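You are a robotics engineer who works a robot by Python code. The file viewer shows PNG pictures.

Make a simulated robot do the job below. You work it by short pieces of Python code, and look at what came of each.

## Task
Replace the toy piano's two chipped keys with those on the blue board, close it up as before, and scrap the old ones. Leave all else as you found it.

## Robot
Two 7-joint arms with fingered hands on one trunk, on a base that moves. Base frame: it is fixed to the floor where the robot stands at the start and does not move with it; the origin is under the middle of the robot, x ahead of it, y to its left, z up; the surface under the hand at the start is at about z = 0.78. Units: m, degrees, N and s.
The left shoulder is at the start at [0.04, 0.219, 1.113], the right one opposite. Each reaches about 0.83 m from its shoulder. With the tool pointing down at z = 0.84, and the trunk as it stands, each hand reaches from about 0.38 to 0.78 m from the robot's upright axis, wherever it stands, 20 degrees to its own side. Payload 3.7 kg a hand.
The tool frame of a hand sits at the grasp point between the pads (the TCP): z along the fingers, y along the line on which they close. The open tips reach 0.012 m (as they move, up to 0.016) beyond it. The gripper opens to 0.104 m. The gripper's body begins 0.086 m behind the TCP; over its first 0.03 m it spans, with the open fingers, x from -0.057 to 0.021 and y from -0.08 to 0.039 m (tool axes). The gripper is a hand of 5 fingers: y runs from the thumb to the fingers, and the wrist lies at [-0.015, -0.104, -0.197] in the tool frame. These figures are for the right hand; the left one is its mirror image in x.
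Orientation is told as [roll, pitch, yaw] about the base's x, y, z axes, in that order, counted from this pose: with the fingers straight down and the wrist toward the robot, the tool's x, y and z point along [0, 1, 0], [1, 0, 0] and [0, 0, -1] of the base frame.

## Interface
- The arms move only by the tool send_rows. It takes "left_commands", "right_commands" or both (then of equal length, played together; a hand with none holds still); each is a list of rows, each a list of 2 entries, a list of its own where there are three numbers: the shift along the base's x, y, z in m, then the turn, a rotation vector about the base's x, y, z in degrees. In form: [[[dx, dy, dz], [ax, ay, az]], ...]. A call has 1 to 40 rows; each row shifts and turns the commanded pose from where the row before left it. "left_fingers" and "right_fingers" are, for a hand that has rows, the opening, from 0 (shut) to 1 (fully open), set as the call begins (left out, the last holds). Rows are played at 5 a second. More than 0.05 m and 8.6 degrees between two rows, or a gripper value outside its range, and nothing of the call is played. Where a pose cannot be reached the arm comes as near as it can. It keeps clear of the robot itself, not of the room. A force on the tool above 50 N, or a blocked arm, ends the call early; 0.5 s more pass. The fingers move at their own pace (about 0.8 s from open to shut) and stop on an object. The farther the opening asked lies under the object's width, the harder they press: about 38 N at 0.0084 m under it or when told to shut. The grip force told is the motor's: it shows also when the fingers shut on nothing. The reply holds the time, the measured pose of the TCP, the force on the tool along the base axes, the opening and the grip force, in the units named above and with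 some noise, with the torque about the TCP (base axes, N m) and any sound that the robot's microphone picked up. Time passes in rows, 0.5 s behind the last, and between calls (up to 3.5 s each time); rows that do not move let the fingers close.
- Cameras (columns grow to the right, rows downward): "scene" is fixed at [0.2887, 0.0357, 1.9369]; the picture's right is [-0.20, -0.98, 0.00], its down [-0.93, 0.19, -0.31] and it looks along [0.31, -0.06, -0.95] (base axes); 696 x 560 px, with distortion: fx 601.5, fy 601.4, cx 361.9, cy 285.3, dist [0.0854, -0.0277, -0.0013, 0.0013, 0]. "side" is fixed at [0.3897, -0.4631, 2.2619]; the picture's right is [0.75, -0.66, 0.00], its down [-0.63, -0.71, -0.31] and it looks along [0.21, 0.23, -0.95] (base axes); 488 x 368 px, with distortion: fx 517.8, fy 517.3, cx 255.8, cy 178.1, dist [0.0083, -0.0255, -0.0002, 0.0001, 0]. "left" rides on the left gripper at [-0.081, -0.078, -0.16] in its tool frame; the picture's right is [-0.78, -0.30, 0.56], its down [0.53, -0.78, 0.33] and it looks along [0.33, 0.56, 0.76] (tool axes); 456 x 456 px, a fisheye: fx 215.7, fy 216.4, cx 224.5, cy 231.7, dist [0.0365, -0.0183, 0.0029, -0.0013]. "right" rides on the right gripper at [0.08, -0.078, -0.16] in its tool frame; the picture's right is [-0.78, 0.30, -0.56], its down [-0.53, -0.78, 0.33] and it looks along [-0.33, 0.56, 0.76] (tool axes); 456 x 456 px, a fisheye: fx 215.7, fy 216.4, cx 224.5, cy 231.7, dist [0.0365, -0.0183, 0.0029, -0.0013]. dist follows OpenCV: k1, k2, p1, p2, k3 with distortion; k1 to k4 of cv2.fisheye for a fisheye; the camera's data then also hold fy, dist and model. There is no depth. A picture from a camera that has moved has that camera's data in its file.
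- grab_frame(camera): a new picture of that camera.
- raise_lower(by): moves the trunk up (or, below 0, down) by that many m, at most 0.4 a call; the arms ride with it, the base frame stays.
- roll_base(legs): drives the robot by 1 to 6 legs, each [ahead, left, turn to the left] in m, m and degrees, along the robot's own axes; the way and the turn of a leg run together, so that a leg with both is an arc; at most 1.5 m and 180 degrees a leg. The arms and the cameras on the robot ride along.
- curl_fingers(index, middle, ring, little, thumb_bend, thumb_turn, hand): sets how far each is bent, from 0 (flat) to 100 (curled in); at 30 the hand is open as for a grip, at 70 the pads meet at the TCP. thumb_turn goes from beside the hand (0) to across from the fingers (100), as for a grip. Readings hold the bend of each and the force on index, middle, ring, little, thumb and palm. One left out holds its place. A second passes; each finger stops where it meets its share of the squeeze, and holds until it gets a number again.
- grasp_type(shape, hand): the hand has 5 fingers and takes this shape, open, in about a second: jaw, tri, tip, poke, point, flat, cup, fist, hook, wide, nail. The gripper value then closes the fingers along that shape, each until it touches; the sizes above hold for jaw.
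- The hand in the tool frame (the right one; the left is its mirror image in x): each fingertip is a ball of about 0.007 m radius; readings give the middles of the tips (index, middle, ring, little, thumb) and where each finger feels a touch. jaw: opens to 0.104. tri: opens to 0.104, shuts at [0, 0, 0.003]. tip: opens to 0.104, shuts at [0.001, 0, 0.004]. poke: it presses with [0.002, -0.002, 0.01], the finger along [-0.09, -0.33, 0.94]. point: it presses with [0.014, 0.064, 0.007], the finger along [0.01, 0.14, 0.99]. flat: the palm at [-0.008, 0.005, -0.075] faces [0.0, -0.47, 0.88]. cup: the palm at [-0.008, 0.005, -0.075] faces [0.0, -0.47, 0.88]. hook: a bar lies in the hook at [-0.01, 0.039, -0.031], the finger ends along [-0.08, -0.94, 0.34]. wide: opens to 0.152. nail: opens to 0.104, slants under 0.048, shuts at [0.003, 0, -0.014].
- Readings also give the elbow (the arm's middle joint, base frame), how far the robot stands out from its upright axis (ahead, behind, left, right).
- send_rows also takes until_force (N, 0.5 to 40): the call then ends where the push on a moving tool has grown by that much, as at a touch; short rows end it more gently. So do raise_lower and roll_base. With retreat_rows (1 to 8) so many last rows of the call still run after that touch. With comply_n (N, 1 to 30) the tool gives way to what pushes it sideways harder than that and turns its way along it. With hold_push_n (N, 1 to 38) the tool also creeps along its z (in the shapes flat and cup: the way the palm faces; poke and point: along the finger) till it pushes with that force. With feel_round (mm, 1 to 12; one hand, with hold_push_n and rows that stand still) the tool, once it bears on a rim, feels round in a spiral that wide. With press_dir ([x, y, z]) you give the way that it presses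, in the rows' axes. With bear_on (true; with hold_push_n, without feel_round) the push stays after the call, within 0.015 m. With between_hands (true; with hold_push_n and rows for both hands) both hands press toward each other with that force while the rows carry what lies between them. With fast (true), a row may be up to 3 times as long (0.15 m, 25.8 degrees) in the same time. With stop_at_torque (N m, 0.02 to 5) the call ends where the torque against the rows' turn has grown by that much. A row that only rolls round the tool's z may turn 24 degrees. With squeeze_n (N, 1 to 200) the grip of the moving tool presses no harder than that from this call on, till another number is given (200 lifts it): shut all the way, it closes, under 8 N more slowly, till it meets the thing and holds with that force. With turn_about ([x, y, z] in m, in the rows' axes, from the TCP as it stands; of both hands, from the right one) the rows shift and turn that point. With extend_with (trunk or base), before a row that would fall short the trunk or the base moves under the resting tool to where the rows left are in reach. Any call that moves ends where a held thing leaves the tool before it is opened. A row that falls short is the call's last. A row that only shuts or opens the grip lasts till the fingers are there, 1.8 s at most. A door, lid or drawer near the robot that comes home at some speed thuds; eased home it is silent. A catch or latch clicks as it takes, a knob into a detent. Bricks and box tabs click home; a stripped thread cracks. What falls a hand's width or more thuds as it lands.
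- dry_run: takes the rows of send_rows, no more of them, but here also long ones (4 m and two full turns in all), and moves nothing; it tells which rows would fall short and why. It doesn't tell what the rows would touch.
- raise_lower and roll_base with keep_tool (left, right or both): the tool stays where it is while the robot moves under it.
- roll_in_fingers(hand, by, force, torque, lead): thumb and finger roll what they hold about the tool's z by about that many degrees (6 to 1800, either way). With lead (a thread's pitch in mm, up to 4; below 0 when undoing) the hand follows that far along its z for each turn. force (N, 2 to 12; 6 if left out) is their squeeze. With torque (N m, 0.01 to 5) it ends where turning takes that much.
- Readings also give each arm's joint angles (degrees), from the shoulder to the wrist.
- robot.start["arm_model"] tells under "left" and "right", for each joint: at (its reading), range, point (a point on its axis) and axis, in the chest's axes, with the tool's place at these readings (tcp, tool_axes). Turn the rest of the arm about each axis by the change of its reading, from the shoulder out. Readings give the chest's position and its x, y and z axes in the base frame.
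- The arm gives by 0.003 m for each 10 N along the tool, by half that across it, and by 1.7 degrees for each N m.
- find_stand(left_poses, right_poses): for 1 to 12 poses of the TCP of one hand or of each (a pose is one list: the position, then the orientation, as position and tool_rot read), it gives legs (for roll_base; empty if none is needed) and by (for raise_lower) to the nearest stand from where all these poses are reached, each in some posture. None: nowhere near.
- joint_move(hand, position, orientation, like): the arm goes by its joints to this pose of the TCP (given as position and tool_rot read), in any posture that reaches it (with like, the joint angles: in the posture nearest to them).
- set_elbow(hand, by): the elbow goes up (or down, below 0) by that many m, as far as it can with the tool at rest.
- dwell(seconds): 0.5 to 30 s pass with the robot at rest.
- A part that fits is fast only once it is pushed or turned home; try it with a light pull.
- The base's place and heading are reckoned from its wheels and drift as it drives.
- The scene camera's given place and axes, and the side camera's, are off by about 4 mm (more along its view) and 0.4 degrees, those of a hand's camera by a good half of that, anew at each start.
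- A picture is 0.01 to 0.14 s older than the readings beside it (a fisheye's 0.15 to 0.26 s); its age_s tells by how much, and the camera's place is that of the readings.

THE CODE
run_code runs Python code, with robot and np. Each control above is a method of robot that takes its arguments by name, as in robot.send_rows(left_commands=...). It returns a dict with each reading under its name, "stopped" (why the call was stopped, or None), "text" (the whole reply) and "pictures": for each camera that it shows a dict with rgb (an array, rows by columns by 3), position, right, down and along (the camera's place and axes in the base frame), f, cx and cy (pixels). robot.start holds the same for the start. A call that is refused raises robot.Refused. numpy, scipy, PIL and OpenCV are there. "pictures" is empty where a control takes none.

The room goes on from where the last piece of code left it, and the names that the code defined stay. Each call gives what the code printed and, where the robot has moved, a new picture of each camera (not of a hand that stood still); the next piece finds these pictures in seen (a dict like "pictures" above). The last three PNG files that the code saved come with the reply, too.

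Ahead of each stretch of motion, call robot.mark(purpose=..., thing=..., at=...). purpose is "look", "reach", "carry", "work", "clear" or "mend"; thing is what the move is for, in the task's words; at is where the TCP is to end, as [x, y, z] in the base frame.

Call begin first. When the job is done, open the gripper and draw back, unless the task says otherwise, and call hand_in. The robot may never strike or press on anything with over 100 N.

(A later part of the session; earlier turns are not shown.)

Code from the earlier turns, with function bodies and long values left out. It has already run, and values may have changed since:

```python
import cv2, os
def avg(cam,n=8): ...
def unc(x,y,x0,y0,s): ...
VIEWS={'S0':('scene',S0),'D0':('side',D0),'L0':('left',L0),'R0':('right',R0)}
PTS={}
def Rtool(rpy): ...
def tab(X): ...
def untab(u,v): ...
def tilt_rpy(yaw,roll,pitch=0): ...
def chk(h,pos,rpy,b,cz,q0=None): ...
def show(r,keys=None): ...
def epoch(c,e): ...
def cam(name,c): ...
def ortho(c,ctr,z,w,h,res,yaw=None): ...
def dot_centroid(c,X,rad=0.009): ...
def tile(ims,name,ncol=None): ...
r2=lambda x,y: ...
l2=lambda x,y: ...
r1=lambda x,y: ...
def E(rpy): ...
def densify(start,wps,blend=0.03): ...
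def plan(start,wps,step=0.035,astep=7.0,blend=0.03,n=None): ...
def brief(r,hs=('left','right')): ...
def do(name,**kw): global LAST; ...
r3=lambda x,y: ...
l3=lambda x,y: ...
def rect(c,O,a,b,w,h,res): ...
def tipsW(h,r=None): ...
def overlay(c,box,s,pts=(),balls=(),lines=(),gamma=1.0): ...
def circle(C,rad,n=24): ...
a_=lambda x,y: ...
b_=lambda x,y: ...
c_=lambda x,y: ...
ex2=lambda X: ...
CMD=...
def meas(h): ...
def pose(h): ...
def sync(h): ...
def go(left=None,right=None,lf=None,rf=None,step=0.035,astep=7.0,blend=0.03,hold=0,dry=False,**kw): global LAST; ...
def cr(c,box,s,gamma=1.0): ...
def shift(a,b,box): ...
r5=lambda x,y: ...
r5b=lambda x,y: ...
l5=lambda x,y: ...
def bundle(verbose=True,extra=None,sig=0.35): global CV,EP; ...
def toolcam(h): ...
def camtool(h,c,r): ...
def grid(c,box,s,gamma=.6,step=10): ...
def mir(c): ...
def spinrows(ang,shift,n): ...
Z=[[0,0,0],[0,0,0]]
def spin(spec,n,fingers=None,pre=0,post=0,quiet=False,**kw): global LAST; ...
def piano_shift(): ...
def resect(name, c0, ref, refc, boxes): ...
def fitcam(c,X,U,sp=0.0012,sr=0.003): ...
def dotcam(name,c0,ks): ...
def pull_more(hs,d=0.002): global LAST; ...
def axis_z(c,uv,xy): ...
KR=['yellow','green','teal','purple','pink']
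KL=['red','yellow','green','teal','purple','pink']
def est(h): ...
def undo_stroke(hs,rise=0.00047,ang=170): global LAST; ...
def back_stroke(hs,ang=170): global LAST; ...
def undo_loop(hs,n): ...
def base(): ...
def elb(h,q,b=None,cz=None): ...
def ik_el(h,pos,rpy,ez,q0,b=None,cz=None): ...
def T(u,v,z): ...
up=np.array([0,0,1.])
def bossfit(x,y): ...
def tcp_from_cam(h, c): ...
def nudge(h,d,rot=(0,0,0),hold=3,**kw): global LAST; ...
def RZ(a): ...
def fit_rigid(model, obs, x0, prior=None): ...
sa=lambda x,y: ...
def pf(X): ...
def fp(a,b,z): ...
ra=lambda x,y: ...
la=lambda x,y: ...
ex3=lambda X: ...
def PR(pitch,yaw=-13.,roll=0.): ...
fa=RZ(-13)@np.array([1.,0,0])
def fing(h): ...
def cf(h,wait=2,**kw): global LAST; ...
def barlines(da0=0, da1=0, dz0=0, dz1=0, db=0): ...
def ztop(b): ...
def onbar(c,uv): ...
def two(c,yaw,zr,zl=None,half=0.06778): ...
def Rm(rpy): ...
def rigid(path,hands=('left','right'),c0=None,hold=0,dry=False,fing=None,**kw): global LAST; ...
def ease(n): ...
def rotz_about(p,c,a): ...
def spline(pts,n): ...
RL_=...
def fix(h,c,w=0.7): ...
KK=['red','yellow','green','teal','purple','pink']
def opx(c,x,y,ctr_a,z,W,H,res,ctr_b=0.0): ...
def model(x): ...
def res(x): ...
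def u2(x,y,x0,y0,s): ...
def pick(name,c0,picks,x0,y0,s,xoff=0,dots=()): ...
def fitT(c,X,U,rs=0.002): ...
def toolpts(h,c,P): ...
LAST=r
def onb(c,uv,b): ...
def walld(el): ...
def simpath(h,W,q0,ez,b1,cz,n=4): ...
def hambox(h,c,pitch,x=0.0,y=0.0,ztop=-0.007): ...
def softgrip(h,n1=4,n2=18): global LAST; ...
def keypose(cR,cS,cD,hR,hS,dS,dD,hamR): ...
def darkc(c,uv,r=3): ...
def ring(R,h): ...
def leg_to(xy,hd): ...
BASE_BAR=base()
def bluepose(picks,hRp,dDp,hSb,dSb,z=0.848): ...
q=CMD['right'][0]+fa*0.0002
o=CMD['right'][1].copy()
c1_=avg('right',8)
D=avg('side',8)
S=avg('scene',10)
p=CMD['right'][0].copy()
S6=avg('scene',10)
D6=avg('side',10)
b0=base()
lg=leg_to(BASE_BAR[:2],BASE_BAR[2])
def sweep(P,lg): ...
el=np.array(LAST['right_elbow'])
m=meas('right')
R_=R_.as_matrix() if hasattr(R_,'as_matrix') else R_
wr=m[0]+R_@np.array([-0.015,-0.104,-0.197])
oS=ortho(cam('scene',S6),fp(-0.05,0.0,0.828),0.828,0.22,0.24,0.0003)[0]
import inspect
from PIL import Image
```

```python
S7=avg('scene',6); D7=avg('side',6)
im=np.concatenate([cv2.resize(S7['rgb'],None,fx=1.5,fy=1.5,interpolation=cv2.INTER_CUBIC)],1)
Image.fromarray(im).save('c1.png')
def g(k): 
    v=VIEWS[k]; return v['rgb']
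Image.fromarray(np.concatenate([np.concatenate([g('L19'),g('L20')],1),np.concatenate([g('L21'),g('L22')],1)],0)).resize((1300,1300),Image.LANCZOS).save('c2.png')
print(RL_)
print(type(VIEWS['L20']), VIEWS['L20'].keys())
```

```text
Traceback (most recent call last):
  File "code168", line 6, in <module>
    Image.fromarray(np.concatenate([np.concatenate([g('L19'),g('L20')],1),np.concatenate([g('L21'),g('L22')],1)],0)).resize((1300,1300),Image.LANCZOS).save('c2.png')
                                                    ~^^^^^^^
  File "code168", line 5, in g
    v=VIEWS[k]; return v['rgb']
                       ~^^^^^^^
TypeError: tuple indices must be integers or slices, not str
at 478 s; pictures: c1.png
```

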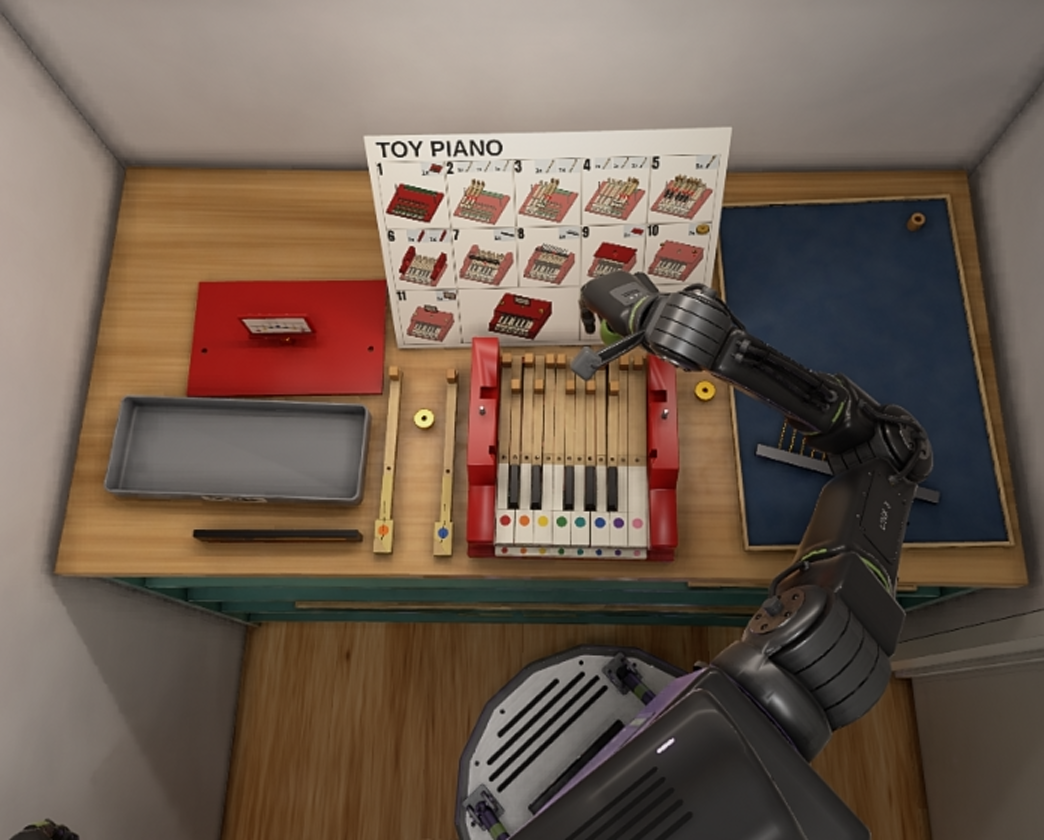

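```python
for k,v in VIEWS.items():
    if k in('L19','L20','L21','L22','L15','L16','R15','R16','L13','R13','L14','R14'): print(k,type(v),[type(x) for x in v] if isinstance(v,tuple) else '')
def gv(k):
    v=VIEWS[k]; return v[0] if isinstance(v,tuple) else v
g=lambda k:gv(k)['rgb']
Image.fromarray(np.concatenate([np.concatenate([g('L19'),g('L20')],1),np.concatenate([g('L21'),g('L22')],1)],0)).resize((1300,1300),Image.LANCZOS).save('c2.png')
print(RL_)
print(VIEWS['L20'][1:] if isinstance(VIEWS['L20'],tuple) else '')
```

```text
R13 <class 'tuple'> [<class 'str'>, <class 'dict'>]
L13 <class 'tuple'> [<class 'str'>, <class 'dict'>]
R14 <class 'tuple'> [<class 'str'>, <class 'dict'>]
L14 <class 'tuple'> [<class 'str'>, <class 'dict'>]
R15 <class 'tuple'> [<class 'str'>, <class 'dict'>]
L15 <class 'tuple'> [<class 'str'>, <class 'dict'>]
R16 <class 'tuple'> [<class 'str'>, <class 'dict'>]
L16 <class 'tuple'> [<class 'str'>, <class 'dict'>]
L19 <class 'tuple'> [<class 'str'>, <class 'dict'>]
L20 <class 'tuple'> [<class 'str'>, <class 'dict'>]
L21 <class 'tuple'> [<class 'str'>, <class 'dict'>]
L22 <class 'tuple'> [<class 'str'>, <class 'dict'>]
Traceback (most recent call last):
  File "code169", line 6, in <module>
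    Image.fromarray(np.concatenate([np.concatenate([g('L19'),g('L20')],1),np.concatenate([g('L21'),g('L22')],1)],0)).resize((1300,1300),Image.LANCZOS).save('c2.png')
                                                    ~^^^^^^^
  File "code169", line 5, in <lambda>
    g=lambda k:gv(k)['rgb']
               ~~~~~^^^^^^^
TypeError: string indices must be integers, not 'str'
at 478 s; pictures: none, as the robot has not moved
```

```python
def gv(k):
    v=VIEWS[k]; return v[1] if isinstance(v,tuple) else v
g=lambda k:gv(k)['rgb']
Image.fromarray(np.concatenate([np.concatenate([g('L19'),g('L20')],1),np.concatenate([g('L21'),g('L22')],1)],0)).resize((1300,1300),Image.LANCZOS).save('c2.png')
print(RL_)
for k in('L19','L20','L21','L22'):
    c=cam('left',gv(k)); print(k,tcp_from_cam('left',c))
```

```text
[(array([ 0.5692, -0.1515,  0.8695]), array([0.6143, 0.0439, 0.8695])), (array([ 0.5766, -0.1532,  0.8695]), array([0.6217, 0.0422, 0.8695])), (array([ 0.5692, -0.1515,  0.8345]), array([0.6143, 0.0439, 0.8345]))]
L19 (array([ 0.5942, -0.0538,  0.8592]), array([  0.0132,  -0.0493, -12.9126]))
L20 (array([ 0.5941, -0.0536,  0.8589]), array([  0.0046,  -0.0588, -12.8321]))
L21 (array([ 0.5935, -0.0542,  0.9109]), array([  0.1533,   0.2092, -10.6492]))
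L22 (array([0.5841, 0.3264, 0.8072]), array([ -1.2284,  -0.1613, -11.4566]))
at 478 s; pictures: c2.png
```

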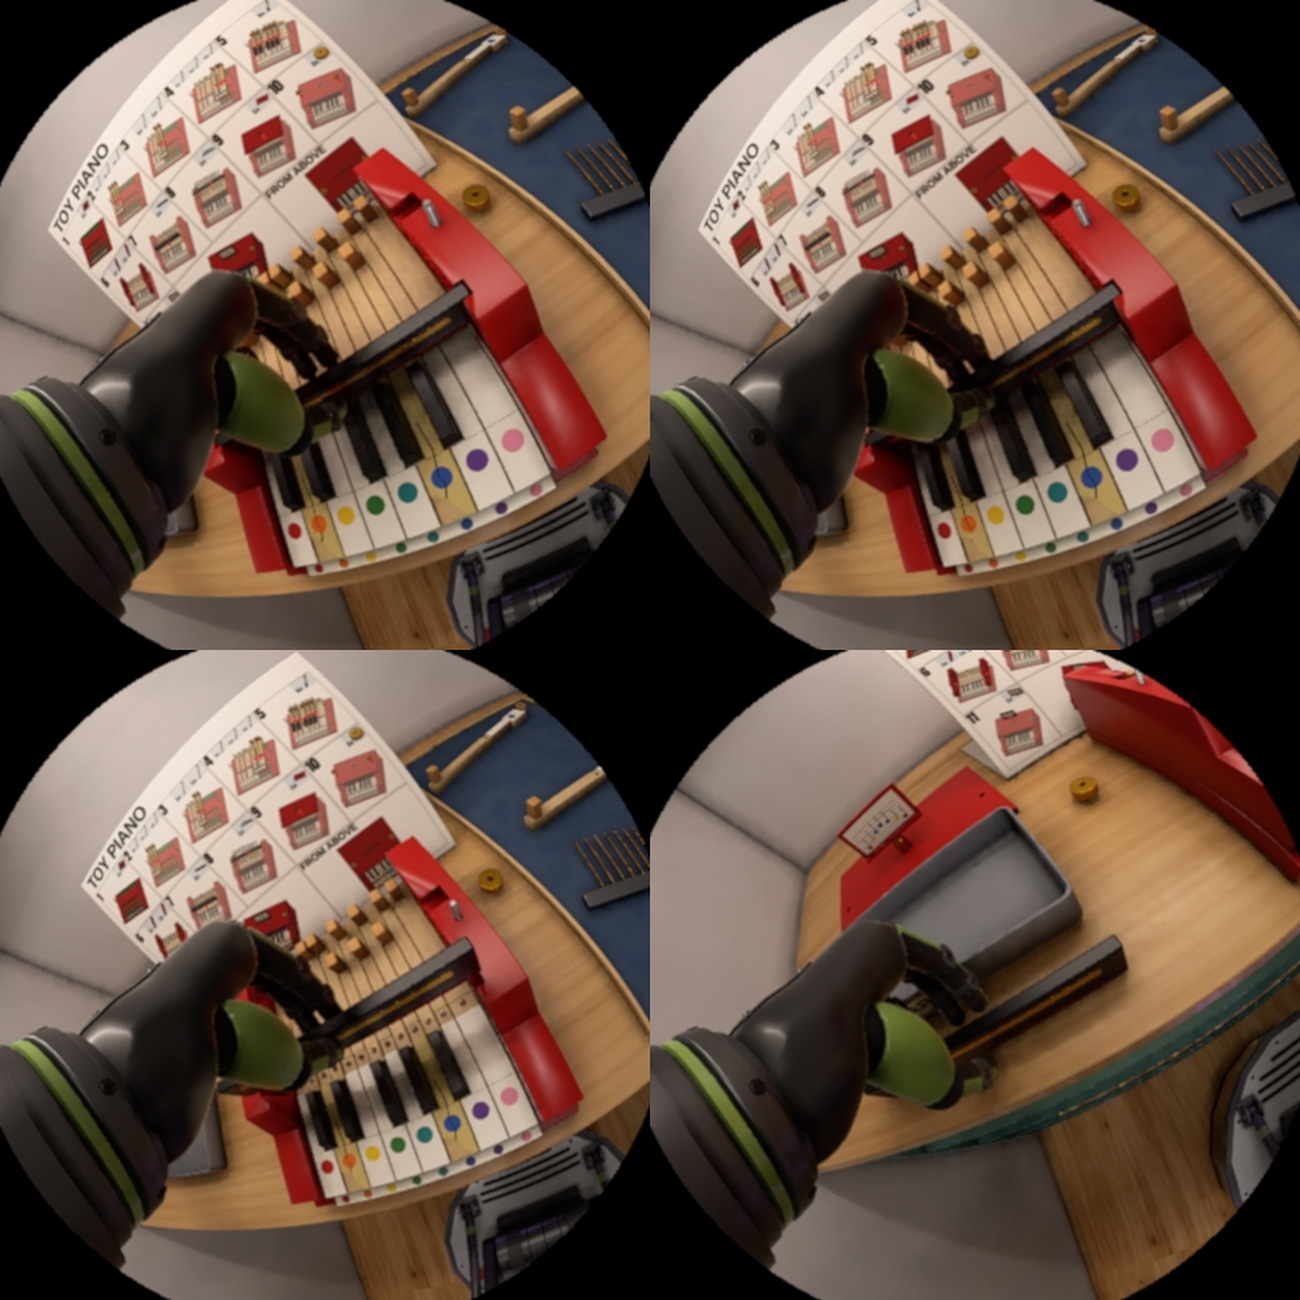

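```python
b0=base(); print(b0, LAST['right_elbow'], LAST['left_elbow'], LAST['stands out'] if 'stands out' in LAST else [k for k in LAST if 'stand' in k])
def legs_sweep(P,legs):
    global b0
    keep=b0; P=np.array(P,float); out=[]
    for lg in legs:
        o=sweep(P,lg); out.append(o)
        th=np.radians(lg[2]); A=np.eye(2) if abs(th)<1e-6 else np.array([[np.sin(th),-(1-np.cos(th))],[1-np.cos(th),np.sin(th)]])/th
        xy=np.array(b0[:2])+Rm([0,0,b0[2]]).apply(np.r_[A@np.array(lg[:2]),0])[:2]
        P=T(*o[-1]); b0=(xy[0],xy[1],b0[2]+lg[2])
    e=b0; b0=keep; return np.concatenate(out),e
BB=(0.1478,-0.0048,-15.2)
for first in (-45.5,-20,-10,0):
    lg1=leg_to(BB[:2],b0[2]+first); legs=[lg1]+([[0,0,-45.5-first]] if first>-45 else [])
    o,e=legs_sweep(LAST['right_elbow'],legs); d=[walld(x) for x in o]; print(first,np.round(legs,4).tolist(),'min',round(min(d),3),np.round(o[np.argmin(d)],3),'end',np.round(o[-1],3),np.round(e,4))
print(LAST['text'])
```

```text
(0.1581, -0.0292, 30.3) [0.5008, -0.3821, 0.9498] [-0.1131, 0.4305, 1.1366] [0.484, 0.372, 0.599, 0.555]
-45.5 [[-0.0072, 0.0262, -45.5]] min 0.083 [ 0.366 -0.423  0.95 ] end [ 0.24  -0.456  0.95 ] [  0.1478  -0.0048 -15.2   ]
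-20 [[-0.0012, 0.0266, -20.0], [0.0, 0.0, -25.5]] min 0.091 [ 0.361 -0.415  0.95 ] end [ 0.24  -0.456  0.95 ] [  0.1478  -0.0048 -15.2   ]
-10 [[0.0011, 0.0265, -10.0], [0.0, 0.0, -35.5]] min 0.091 [ 0.36  -0.416  0.95 ] end [ 0.24  -0.456  0.95 ] [  0.1478  -0.0048 -15.2   ]
0 [[0.0034, 0.0263, 0.0], [0.0, 0.0, -45.5]] min 0.092 [ 0.363 -0.414  0.95 ] end [ 0.24  -0.456  0.95 ] [  0.1478  -0.0048 -15.2   ]
clock: 477.7
left_position: [0.2713, 0.5202, 0.9203]
left_tool_rot: [0.4, -0.4, 33.7]
left_contact_force: [0.0, -0.3, 0.4]
left_torque: [0.03, 0.02, -0.03]
left_finger_gap: 0.0234
left_gripper_force: 0.1
left_shape: tip
left_bend: [60.0, 93.0, 95.0, 97.0, 61.0, 100.0]
left_finger forces: [0.0, 0.1, 0.0, 0.0, 0.0, 0.0]
left_fingertips: [[-0.0001, 0.0195, 0.0043], [0.008, -0.0034, -0.0469], [0.0253, -0.0072, -0.056], [0.0355, -0.0097, -0.0623], [0.0002, -0.0199, 0.0034]]
left_joint angles: [74.6, 102.2, -77.0, 127.6, 69.6, -54.9, 36.8]
left_elbow: [-0.1131, 0.4305, 1.1366]
right_position: [0.7107, -0.1123, 0.9216]
right_tool_rot: [6.4, 0.2, 13.7]
right_contact_force: [-0.7, 0.6, 0.3]
right_torque: [-0.03, 0.0, 0.01]
right_finger_gap: 0.0223
right_gripper_force: 0.1
right_shape: tip
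right_bend: [60.0, 93.0, 95.0, 96.0, 62.0, 100.0]
right_finger forces: [0.1, 0.1, 0.0, 0.1, 0.0, 0.0]
right_fingertips: [[0.0002, 0.0187, 0.0041], [-0.008, -0.004, -0.0468], [-0.0247, -0.007, -0.0549], [-0.0355, -0.0084, -0.0626], [0.0003, -0.0188, 0.0034]]
right_joint angles: [19.7, 54.3, 0.2, 124.6, 46.9, -96.3, 43.9]
right_elbow: [0.5008, -0.3821, 0.9498]
trunk travel left (down, up): [-0.355, 0.116]
robot x, y, heading: [0.1581, -0.0292, 30.3]
stands out: [0.484, 0.372, 0.599, 0.555]
chest position: [0.1547, -0.0296, 1.1179]
chest axes: [[0.8661, 0.4999, -0.0004], [-0.4999, 0.8661, -0.0005], [0.0001, 0.0006, 1.0]]
at 478 s; pictures: none, as the robot has not moved
```

```python
robot.mark(purpose='reach',thing='key rail',at=[0.60,0.32,0.92])
lg1=leg_to(BB[:2],b0[2]-20)
r=do('roll_base',legs=[lg1,[0,0,-25.5]])
print(base())
sync('left'); sync('right')
Lc=avg('left',4); S7=avg('scene',4)
print(tab(CMD['left'][0]),tab(CMD['right'][0]))
```

```text
t 480.6 stopped: None
  left [0.6195, 0.2959, 0.9204] [0.5, -0.4, -12.0] F [0.2, 0.3, 0.5] T [0.01, 0.02, -0.01] gap 0.0234 grip 0.1 ff [0.0, 0.1, 0.0, 0.0, 0.0, 0.0]
    q [74.6, 102.2, -76.9, 127.5, 69.6, -55.0, 36.8] elbow(tab) [0.17  0.561 1.133] chest z 1.1186
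  right [0.4745, -0.4595, 0.9223] [6.4, 0.1, -32.0] F [1.0, 0.1, 0.4] T [-0.02, 0.01, 0.02] gap 0.0223 grip 0.1 ff [0.1, 0.0, 0.0, 0.0, 0.0, 0.0]
    q [19.8, 54.5, 0.0, 124.7, 46.9, -96.3, 44.1] elbow(tab) [ 0.239 -0.457  0.951] chest z 1.1186
(0.1457, -0.0055, -15.8)
[0.5415 0.422  0.9204] [ 0.5621 -0.3469  0.9223]
at 481 s; pictures: scene, right, left, side
```

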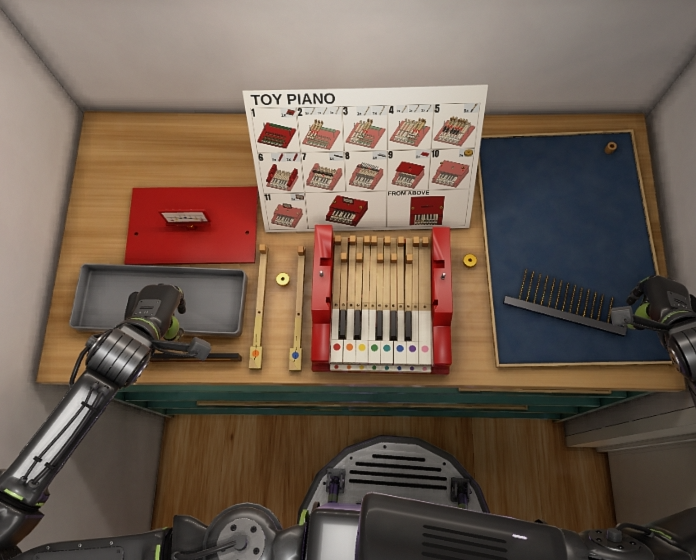

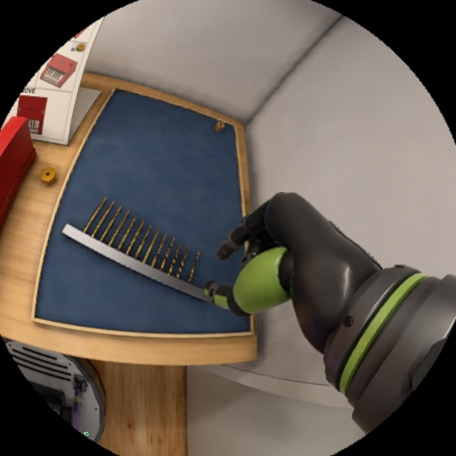

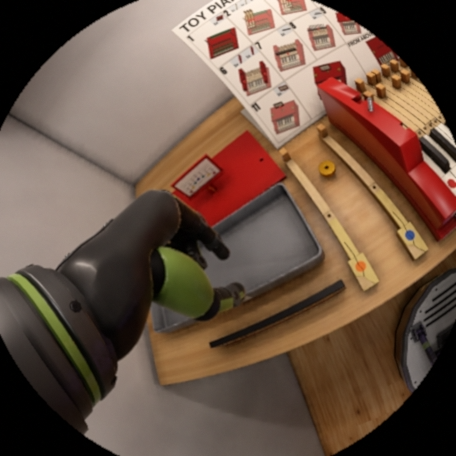

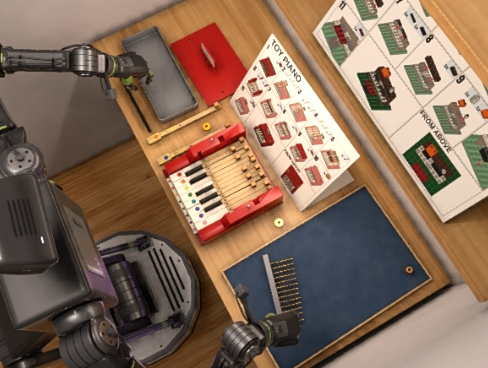

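```python
Lc=avg('left',6); cL=cam('left',Lc)
c22=cam('left',gv('L22')); cS=cam('scene',gv('S6'))
# rail model in its own frame
def railbox(c,yaw,roll=0,L=0.2006,W=0.0076,H=0.035):
    R=Rm([roll,0,yaw]); c=np.array(c)
    P=lambda a,b,z:c+R.apply([a*W/2,b*L/2,-z*H])
    return [[P(-1,-1,0),P(-1,1,0),P(1,1,0),P(1,-1,0),P(-1,-1,0)],[P(-1,-1,0),P(-1,-1,1),P(-1,1,1),P(-1,1,0)],[P(1,-1,0),P(1,-1,1),P(-1,-1,1)]]
rb=railbox([0.5839,0.3273,0.816],-13)
a=overlay(cL,(190,250,370,370),6,lines=rb,gamma=0.7)
b=overlay(c22,(180,180,360,300),6,lines=rb,gamma=0.7)
Image.fromarray(np.concatenate([a,b],0)).save('c1.png')
Image.fromarray(overlay(cS,(115,335,255,380),8,lines=rb,gamma=0.7)).save('c2.png')
Image.fromarray(overlay(cL,(250,70,456,300),5,pts=[PTS[k] for k in ('studL','pnutL','red','tineFL','tineBL','cheekBL','cardBL')],gamma=0.8)).save('c3.png')
```

```text
at 481 s; pictures: c1.png, c2.png, c3.png
```

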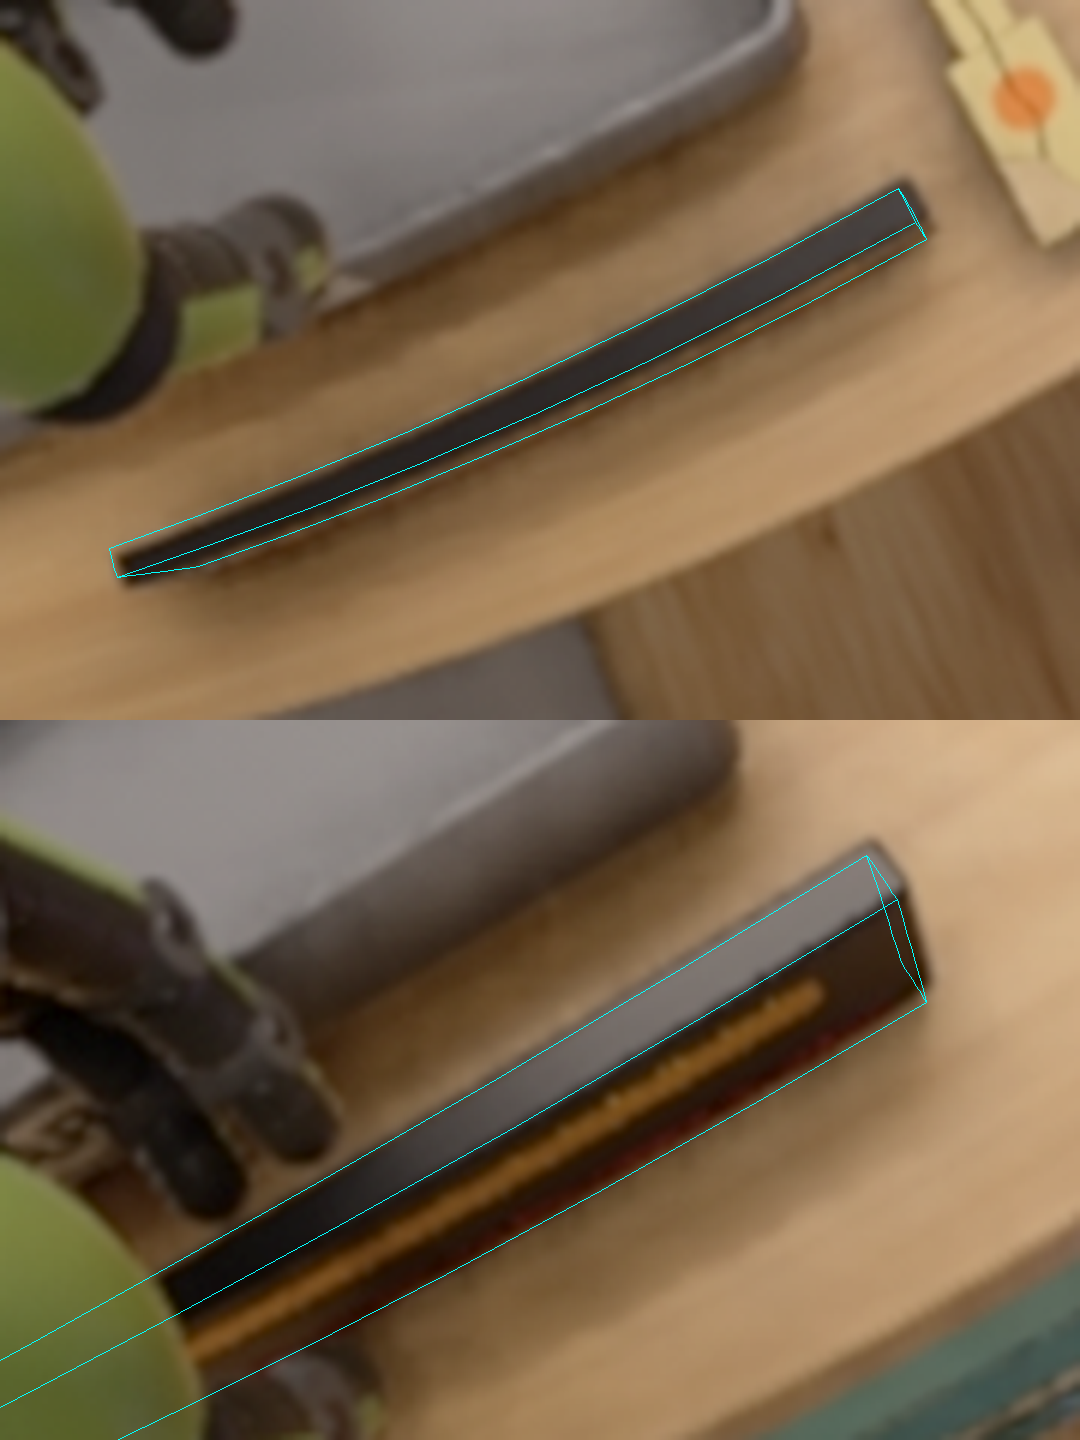

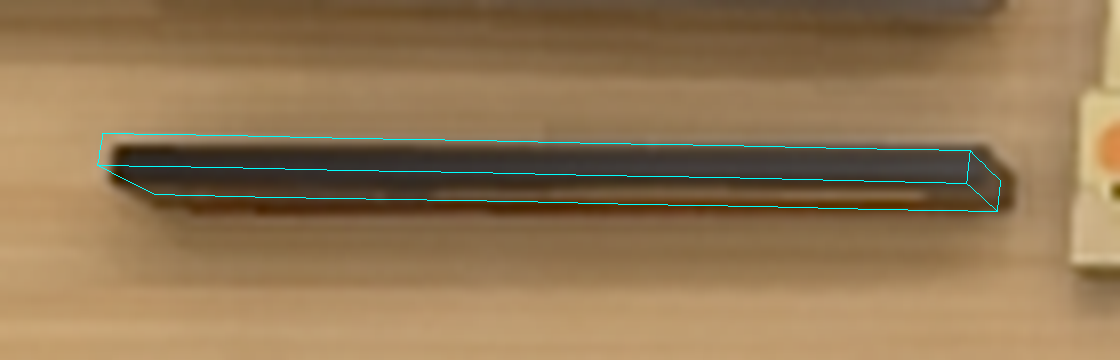

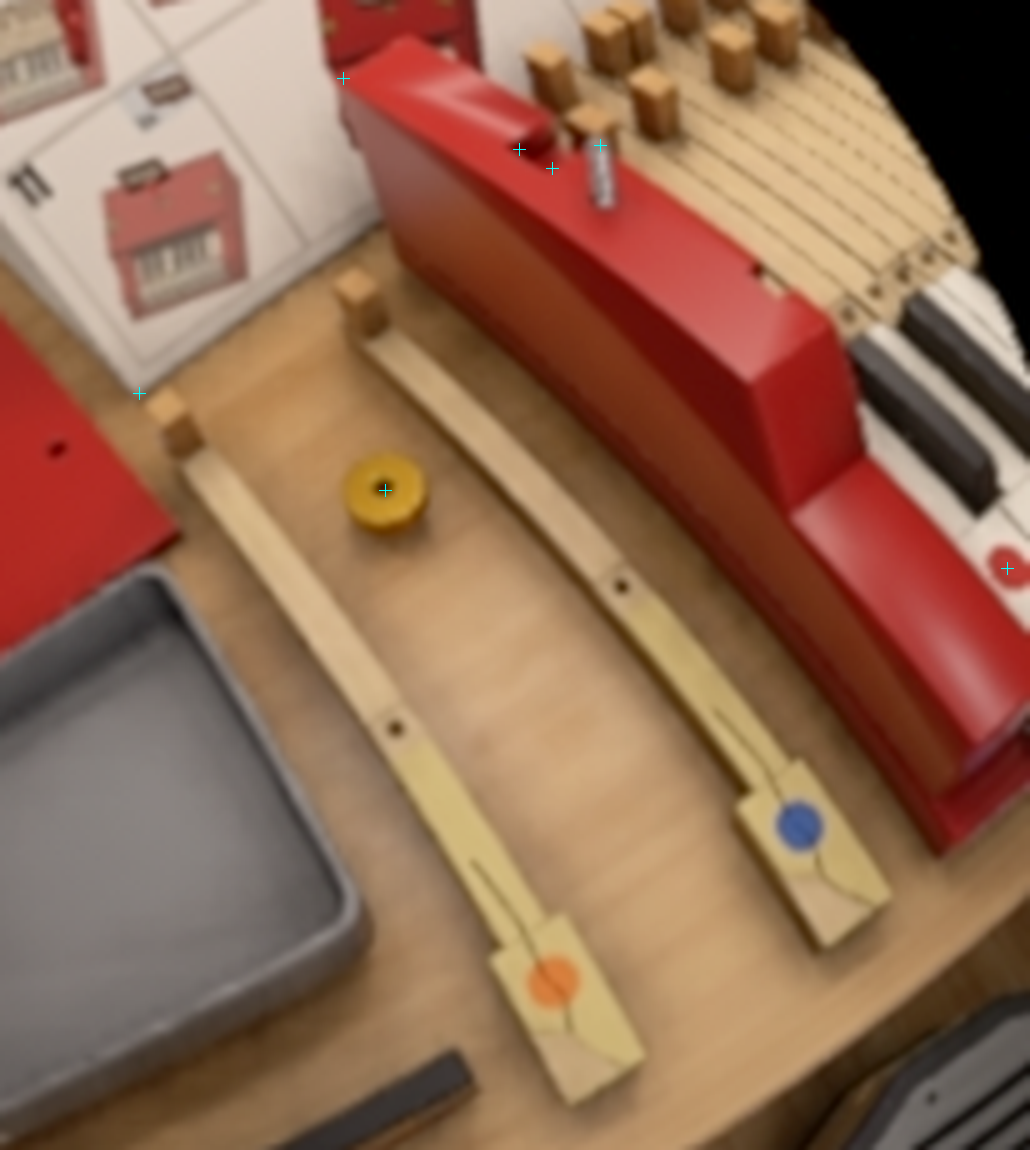

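```python
L_,W_,H_=0.2006,0.0076,0.035
RM={'tbr':np.array([W_/2,-L_/2,0]),'tfr':np.array([-W_/2,-L_/2,0]),'bfr':np.array([-W_/2,-L_/2,-H_]),'tbl':np.array([W_/2,L_/2,0]),'tfl':np.array([-W_/2,L_/2,0])}
obs=[(cL,'tbr',unc(907,177,190,250,6)),(cL,'tfr',unc(924,207,190,250,6)),(cL,'bfr',unc(936,228,190,250,6)),(cL,'tbl',unc(118,558,190,250,6)),(cL,'tfl',unc(122,586,190,250,6)),
     (c22,'tbr',unc(872,119,180,180,6)),(c22,'tfr',unc(909,164,180,180,6)),(c22,'bfr',unc(934,262,180,180,6)),
     (cS,'tbr',unc(986,146,115,335,8)),(cS,'tbl',unc(112,145,115,335,8))]
xr,res=fit_rigid(RM,obs,[0.5839,0.3273,0.816,0,0,-12],prior=[0.01,0.01,0.002,0.1,0.1,5]); print(np.round(xr,4),res)
print(np.round(tab(xr[:3]),4))
RC=xr[:3].copy(); ry=xr[5]
gp=np.array([RC[0],RC[1],0.806]); 
go(left=[(up(gp,0.05) if up.__code__.co_argcount>1 else gp+[0,0,0.05],[0,0,ry+2.0]),(gp,[0,0,ry+2.0])],dry=True)
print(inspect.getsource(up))
```

```text
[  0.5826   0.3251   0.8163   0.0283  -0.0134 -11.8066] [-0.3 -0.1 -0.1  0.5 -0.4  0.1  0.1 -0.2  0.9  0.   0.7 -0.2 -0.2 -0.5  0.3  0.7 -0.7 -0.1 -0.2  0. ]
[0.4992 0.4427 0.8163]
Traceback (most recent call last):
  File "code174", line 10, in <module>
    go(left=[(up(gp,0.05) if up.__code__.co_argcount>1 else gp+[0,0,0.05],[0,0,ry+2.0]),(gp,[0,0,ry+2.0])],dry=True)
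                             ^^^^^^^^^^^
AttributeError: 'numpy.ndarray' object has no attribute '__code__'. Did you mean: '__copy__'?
at 481 s; pictures: none, as the robot has not moved
```

```python
robot.mark(purpose='reach',thing='key rail',at=[float(x) for x in gp])
do('grasp_type',shape='tri',hand='left')
CMD['left']=[np.array([0.6195,0.2959,0.9204]),np.array([0.4,-0.4,-11.9])]
go(left=[(gp+[0,0,0.055],[0,0,ry+2.0]),(gp+[0,0,0.015],[0,0,ry+2.0]),(gp,[0,0,ry+2.0])],lf=0.25,step=0.018,hold=3)
Lc=avg('left',4); cL=cam('left',Lc); print(tcp_from_cam('left',cL))
Image.fromarray(overlay(cL,(150,170,370,320),5,lines=railbox(RC,ry),balls=[tipsW('left')[i] for i in(0,1,4)],gamma=0.7)).save('c1.png')
```

```text
t 481.5 stopped: None
  left [0.6193, 0.2962, 0.9204] [0.5, -0.4, -12.0] F [0.2, 0.3, 0.0] T [0.01, -0.01, -0.01] gap 0.0938 grip 0.1 ff [0.0, 0.0, 0.0, 0.0, 0.0, 0.0]
    q [74.6, 102.2, -77.0, 127.6, 69.6, -54.9, 36.8] elbow(tab) [0.169 0.555 1.134] chest z 1.1186
t 484.1 stopped: None
  left [0.5802, 0.3249, 0.8059] [0.0, 0.1, -9.8] F [0.1, 0.6, -0.2] T [-0.01, -0.06, -0.02] gap 0.0257 grip 0.1 ff [0.0, 0.0, 0.0, 0.0, 0.1, 0.0]
    q [66.9, 105.1, -96.9, 126.7, 44.2, -34.6, 52.4] elbow(tab) [0.154 0.556 1.144] chest z 1.1186
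  >> left_mean force: [-0.09, -0.13, -0.14]
  >> right_mean force: [-0.23, 0.27, 0.16]
  >> left joints allow a turn about the tool's z of: [10.0, -130.0]
    left meas-cmd mm [-2.4 -0.2 -0.1] [0.   0.1  0.01]
(array([0.582 , 0.3259, 0.8035]), array([-0.1093,  0.1229, -9.9379]))
at 484 s; pictures: scene, left, side, c1.png
```

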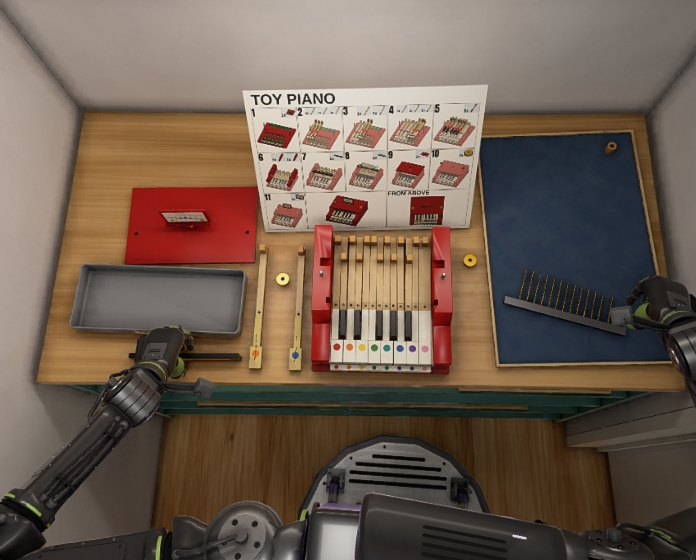

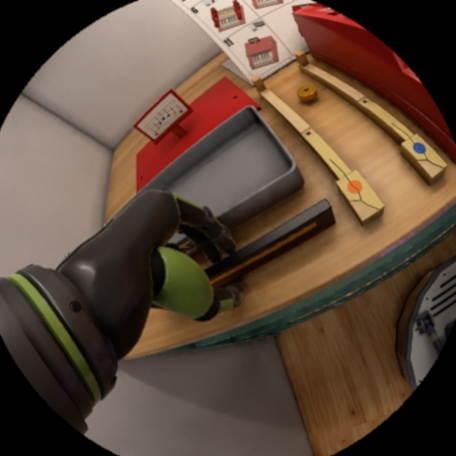

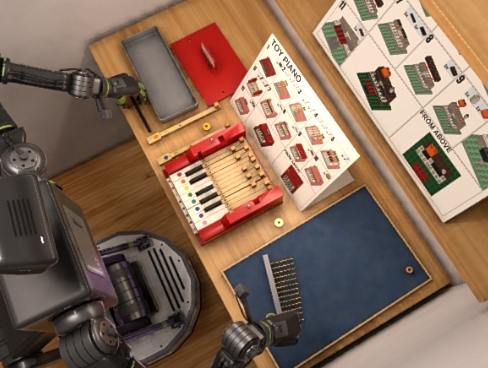

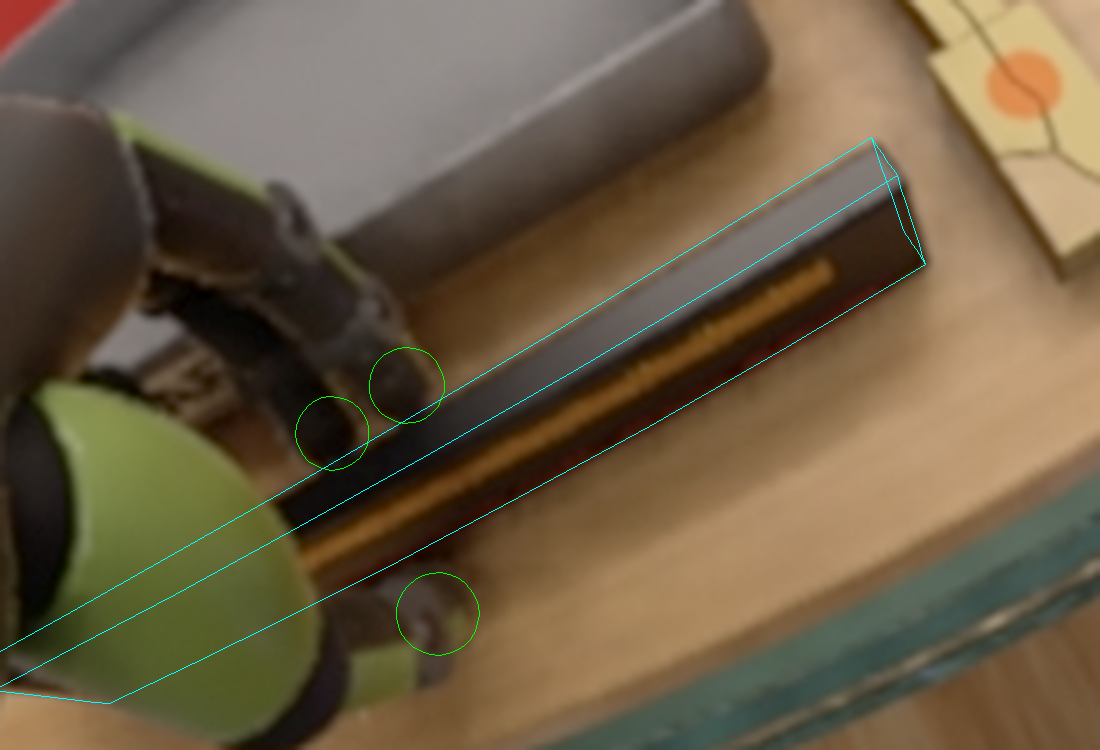

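```python
robot.mark(purpose='carry',thing='key rail',at=[float(x) for x in fp(-0.0479,0,0.8595)])
r=do('send_rows',left_commands=[Z]*3,left_fingers=0.0,squeeze_n=15)
g_=r['left_finger_gap']; ff=r['left_finger forces']
Lg=avg('left',3); VIEWS['L53']=('left',Lg)
if 0.002<g_<0.011 and ff[4]>3:
    p0=CMD['left'][0].copy(); tgt=fp(-0.0479,0,0.903)
    go(left=[(p0+[0,0,0.05],[0,0,-10]),(p0+0.25*(tgt-p0)*[1,1,0]+[0,0,0.115],[0,0,-10.2]),(tgt+[0.008,0.035,0.017],[0,0,-10.5]),(tgt,[0,0,-10.6])],step=0.028,hold=4)
    Lc=avg('left',6); VIEWS['L54']=('left',Lc); S8=avg('scene',8)
```

```text
t 485.9 stopped: None
  left [0.5802, 0.3249, 0.8059] [0.0, 0.1, -9.8] F [-0.4, 0.4, 0.5] T [0.0, 0.01, 0.02] gap 0.0067 grip 15.1 ff [6.8, 6.6, 0.0, 0.1, 13.2, 0.0]
    q [66.9, 105.1, -96.9, 126.7, 44.2, -34.6, 52.4] elbow(tab) [0.154 0.556 1.144] chest z 1.1186
  >> left_mean force: [-0.23, -0.06, 0.09]
  >> left_touch: [[-0.0088, 0.0038, 0.0041], [0.008, 0.0049, 0.0035], -, -, [-0.0016, -0.0053, 0.0018]]
  >> right_mean force: [0.11, -0.01, 0.08]
  >> left joints allow a turn about the tool's z of: [10.0, -130.0]
t 491.0 stopped: None
  left [0.5956, -0.0539, 0.9031] [0.0, -0.1, -10.4] F [0.3, 0.6, -0.6] T [0.0, 0.01, 0.01] gap 0.0057 grip 15.4 ff [7.7, 6.0, 0.1, 0.0, 13.7, 0.1]
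    q [79.1, 32.2, -81.9, 122.3, 46.1, -98.0, 89.3] elbow(tab) [0.479 0.378 1.068] chest z 1.118
  >> left_mean force: [0.04, -0.02, -0.45]
  >> left_touch: [[-0.0093, 0.004, 0.0041], [0.0095, 0.0047, 0.0035], -, -, [-0.0003, -0.0054, 0.0031]]
  >> right_mean force: [0.0, -0.1, -0.02]
  >> left joints allow a turn about the tool's z of: [240.0, -90.0]
    left meas-cmd mm [0.2 0.7 0.1] [ 0.  -0.1  0.2]
at 491 s; pictures: scene, left, side
```

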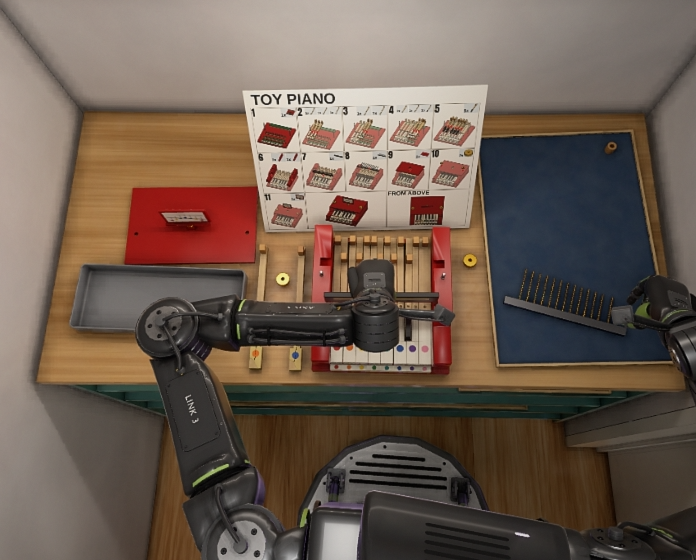

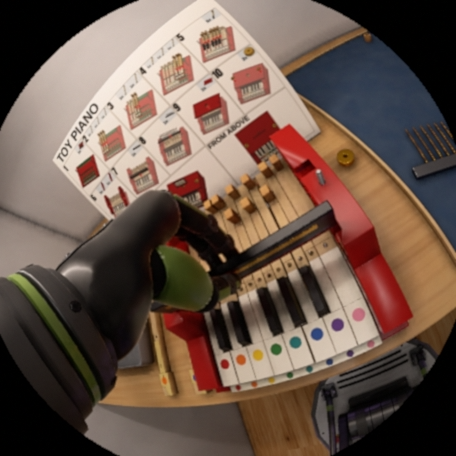

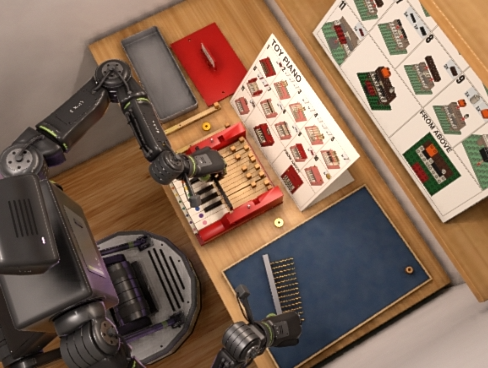

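```python
print(KK,KL,KR)
cL=dotcam('left',Lc,['red','yellow','green','teal','purple','pink']); print(cL['rms'] if 'rms' in cL else '', tcp_from_cam('left',cL))
c20=dotcam('left',gv('L20'),['red','yellow','green','teal','purple','pink']); print(tcp_from_cam('left',c20))
seat=railbox(fp(-0.0479,0,0.8695),-13); hov=railbox(fp(-0.0479,0,0.8695+0.0437),-13)
a=overlay(cL,(290,180,360,250),12,lines=hov,gamma=0.7); b=overlay(c20,(290,180,360,250),12,lines=seat,gamma=0.7)
Image.fromarray(np.concatenate([a,b],1)).save('c1.png')
cS=cam('scene',S8); c1=cam('scene',gv('S1')); c6=cam('scene',gv('S6'))
Image.fromarray(np.concatenate([overlay(cS,(305,280,460,315),9,lines=hov,gamma=0.7),overlay(c1,(305,280,460,315),9,lines=seat,gamma=0.7),overlay(c6,(305,280,460,315),9,lines=seat[:1],gamma=0.7)],0)).save('c2.png')
Image.fromarray(overlay(cL,(150,170,370,320),6,lines=hov,gamma=0.7)).save('c3.png')
```

```text
['red', 'yellow', 'green', 'teal', 'purple', 'pink'] ['red', 'yellow', 'green', 'teal', 'purple', 'pink'] ['yellow', 'green', 'teal', 'purple', 'pink']
0.14358547273288197 (array([ 0.597 , -0.0537,  0.9012]), array([  0.122 ,   0.098 , -10.2848]))
(array([ 0.596 , -0.0543,  0.8607]), array([  0.0639,  -0.1261, -12.9699]))
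at 491 s; pictures: c1.png, c2.png, c3.png
```

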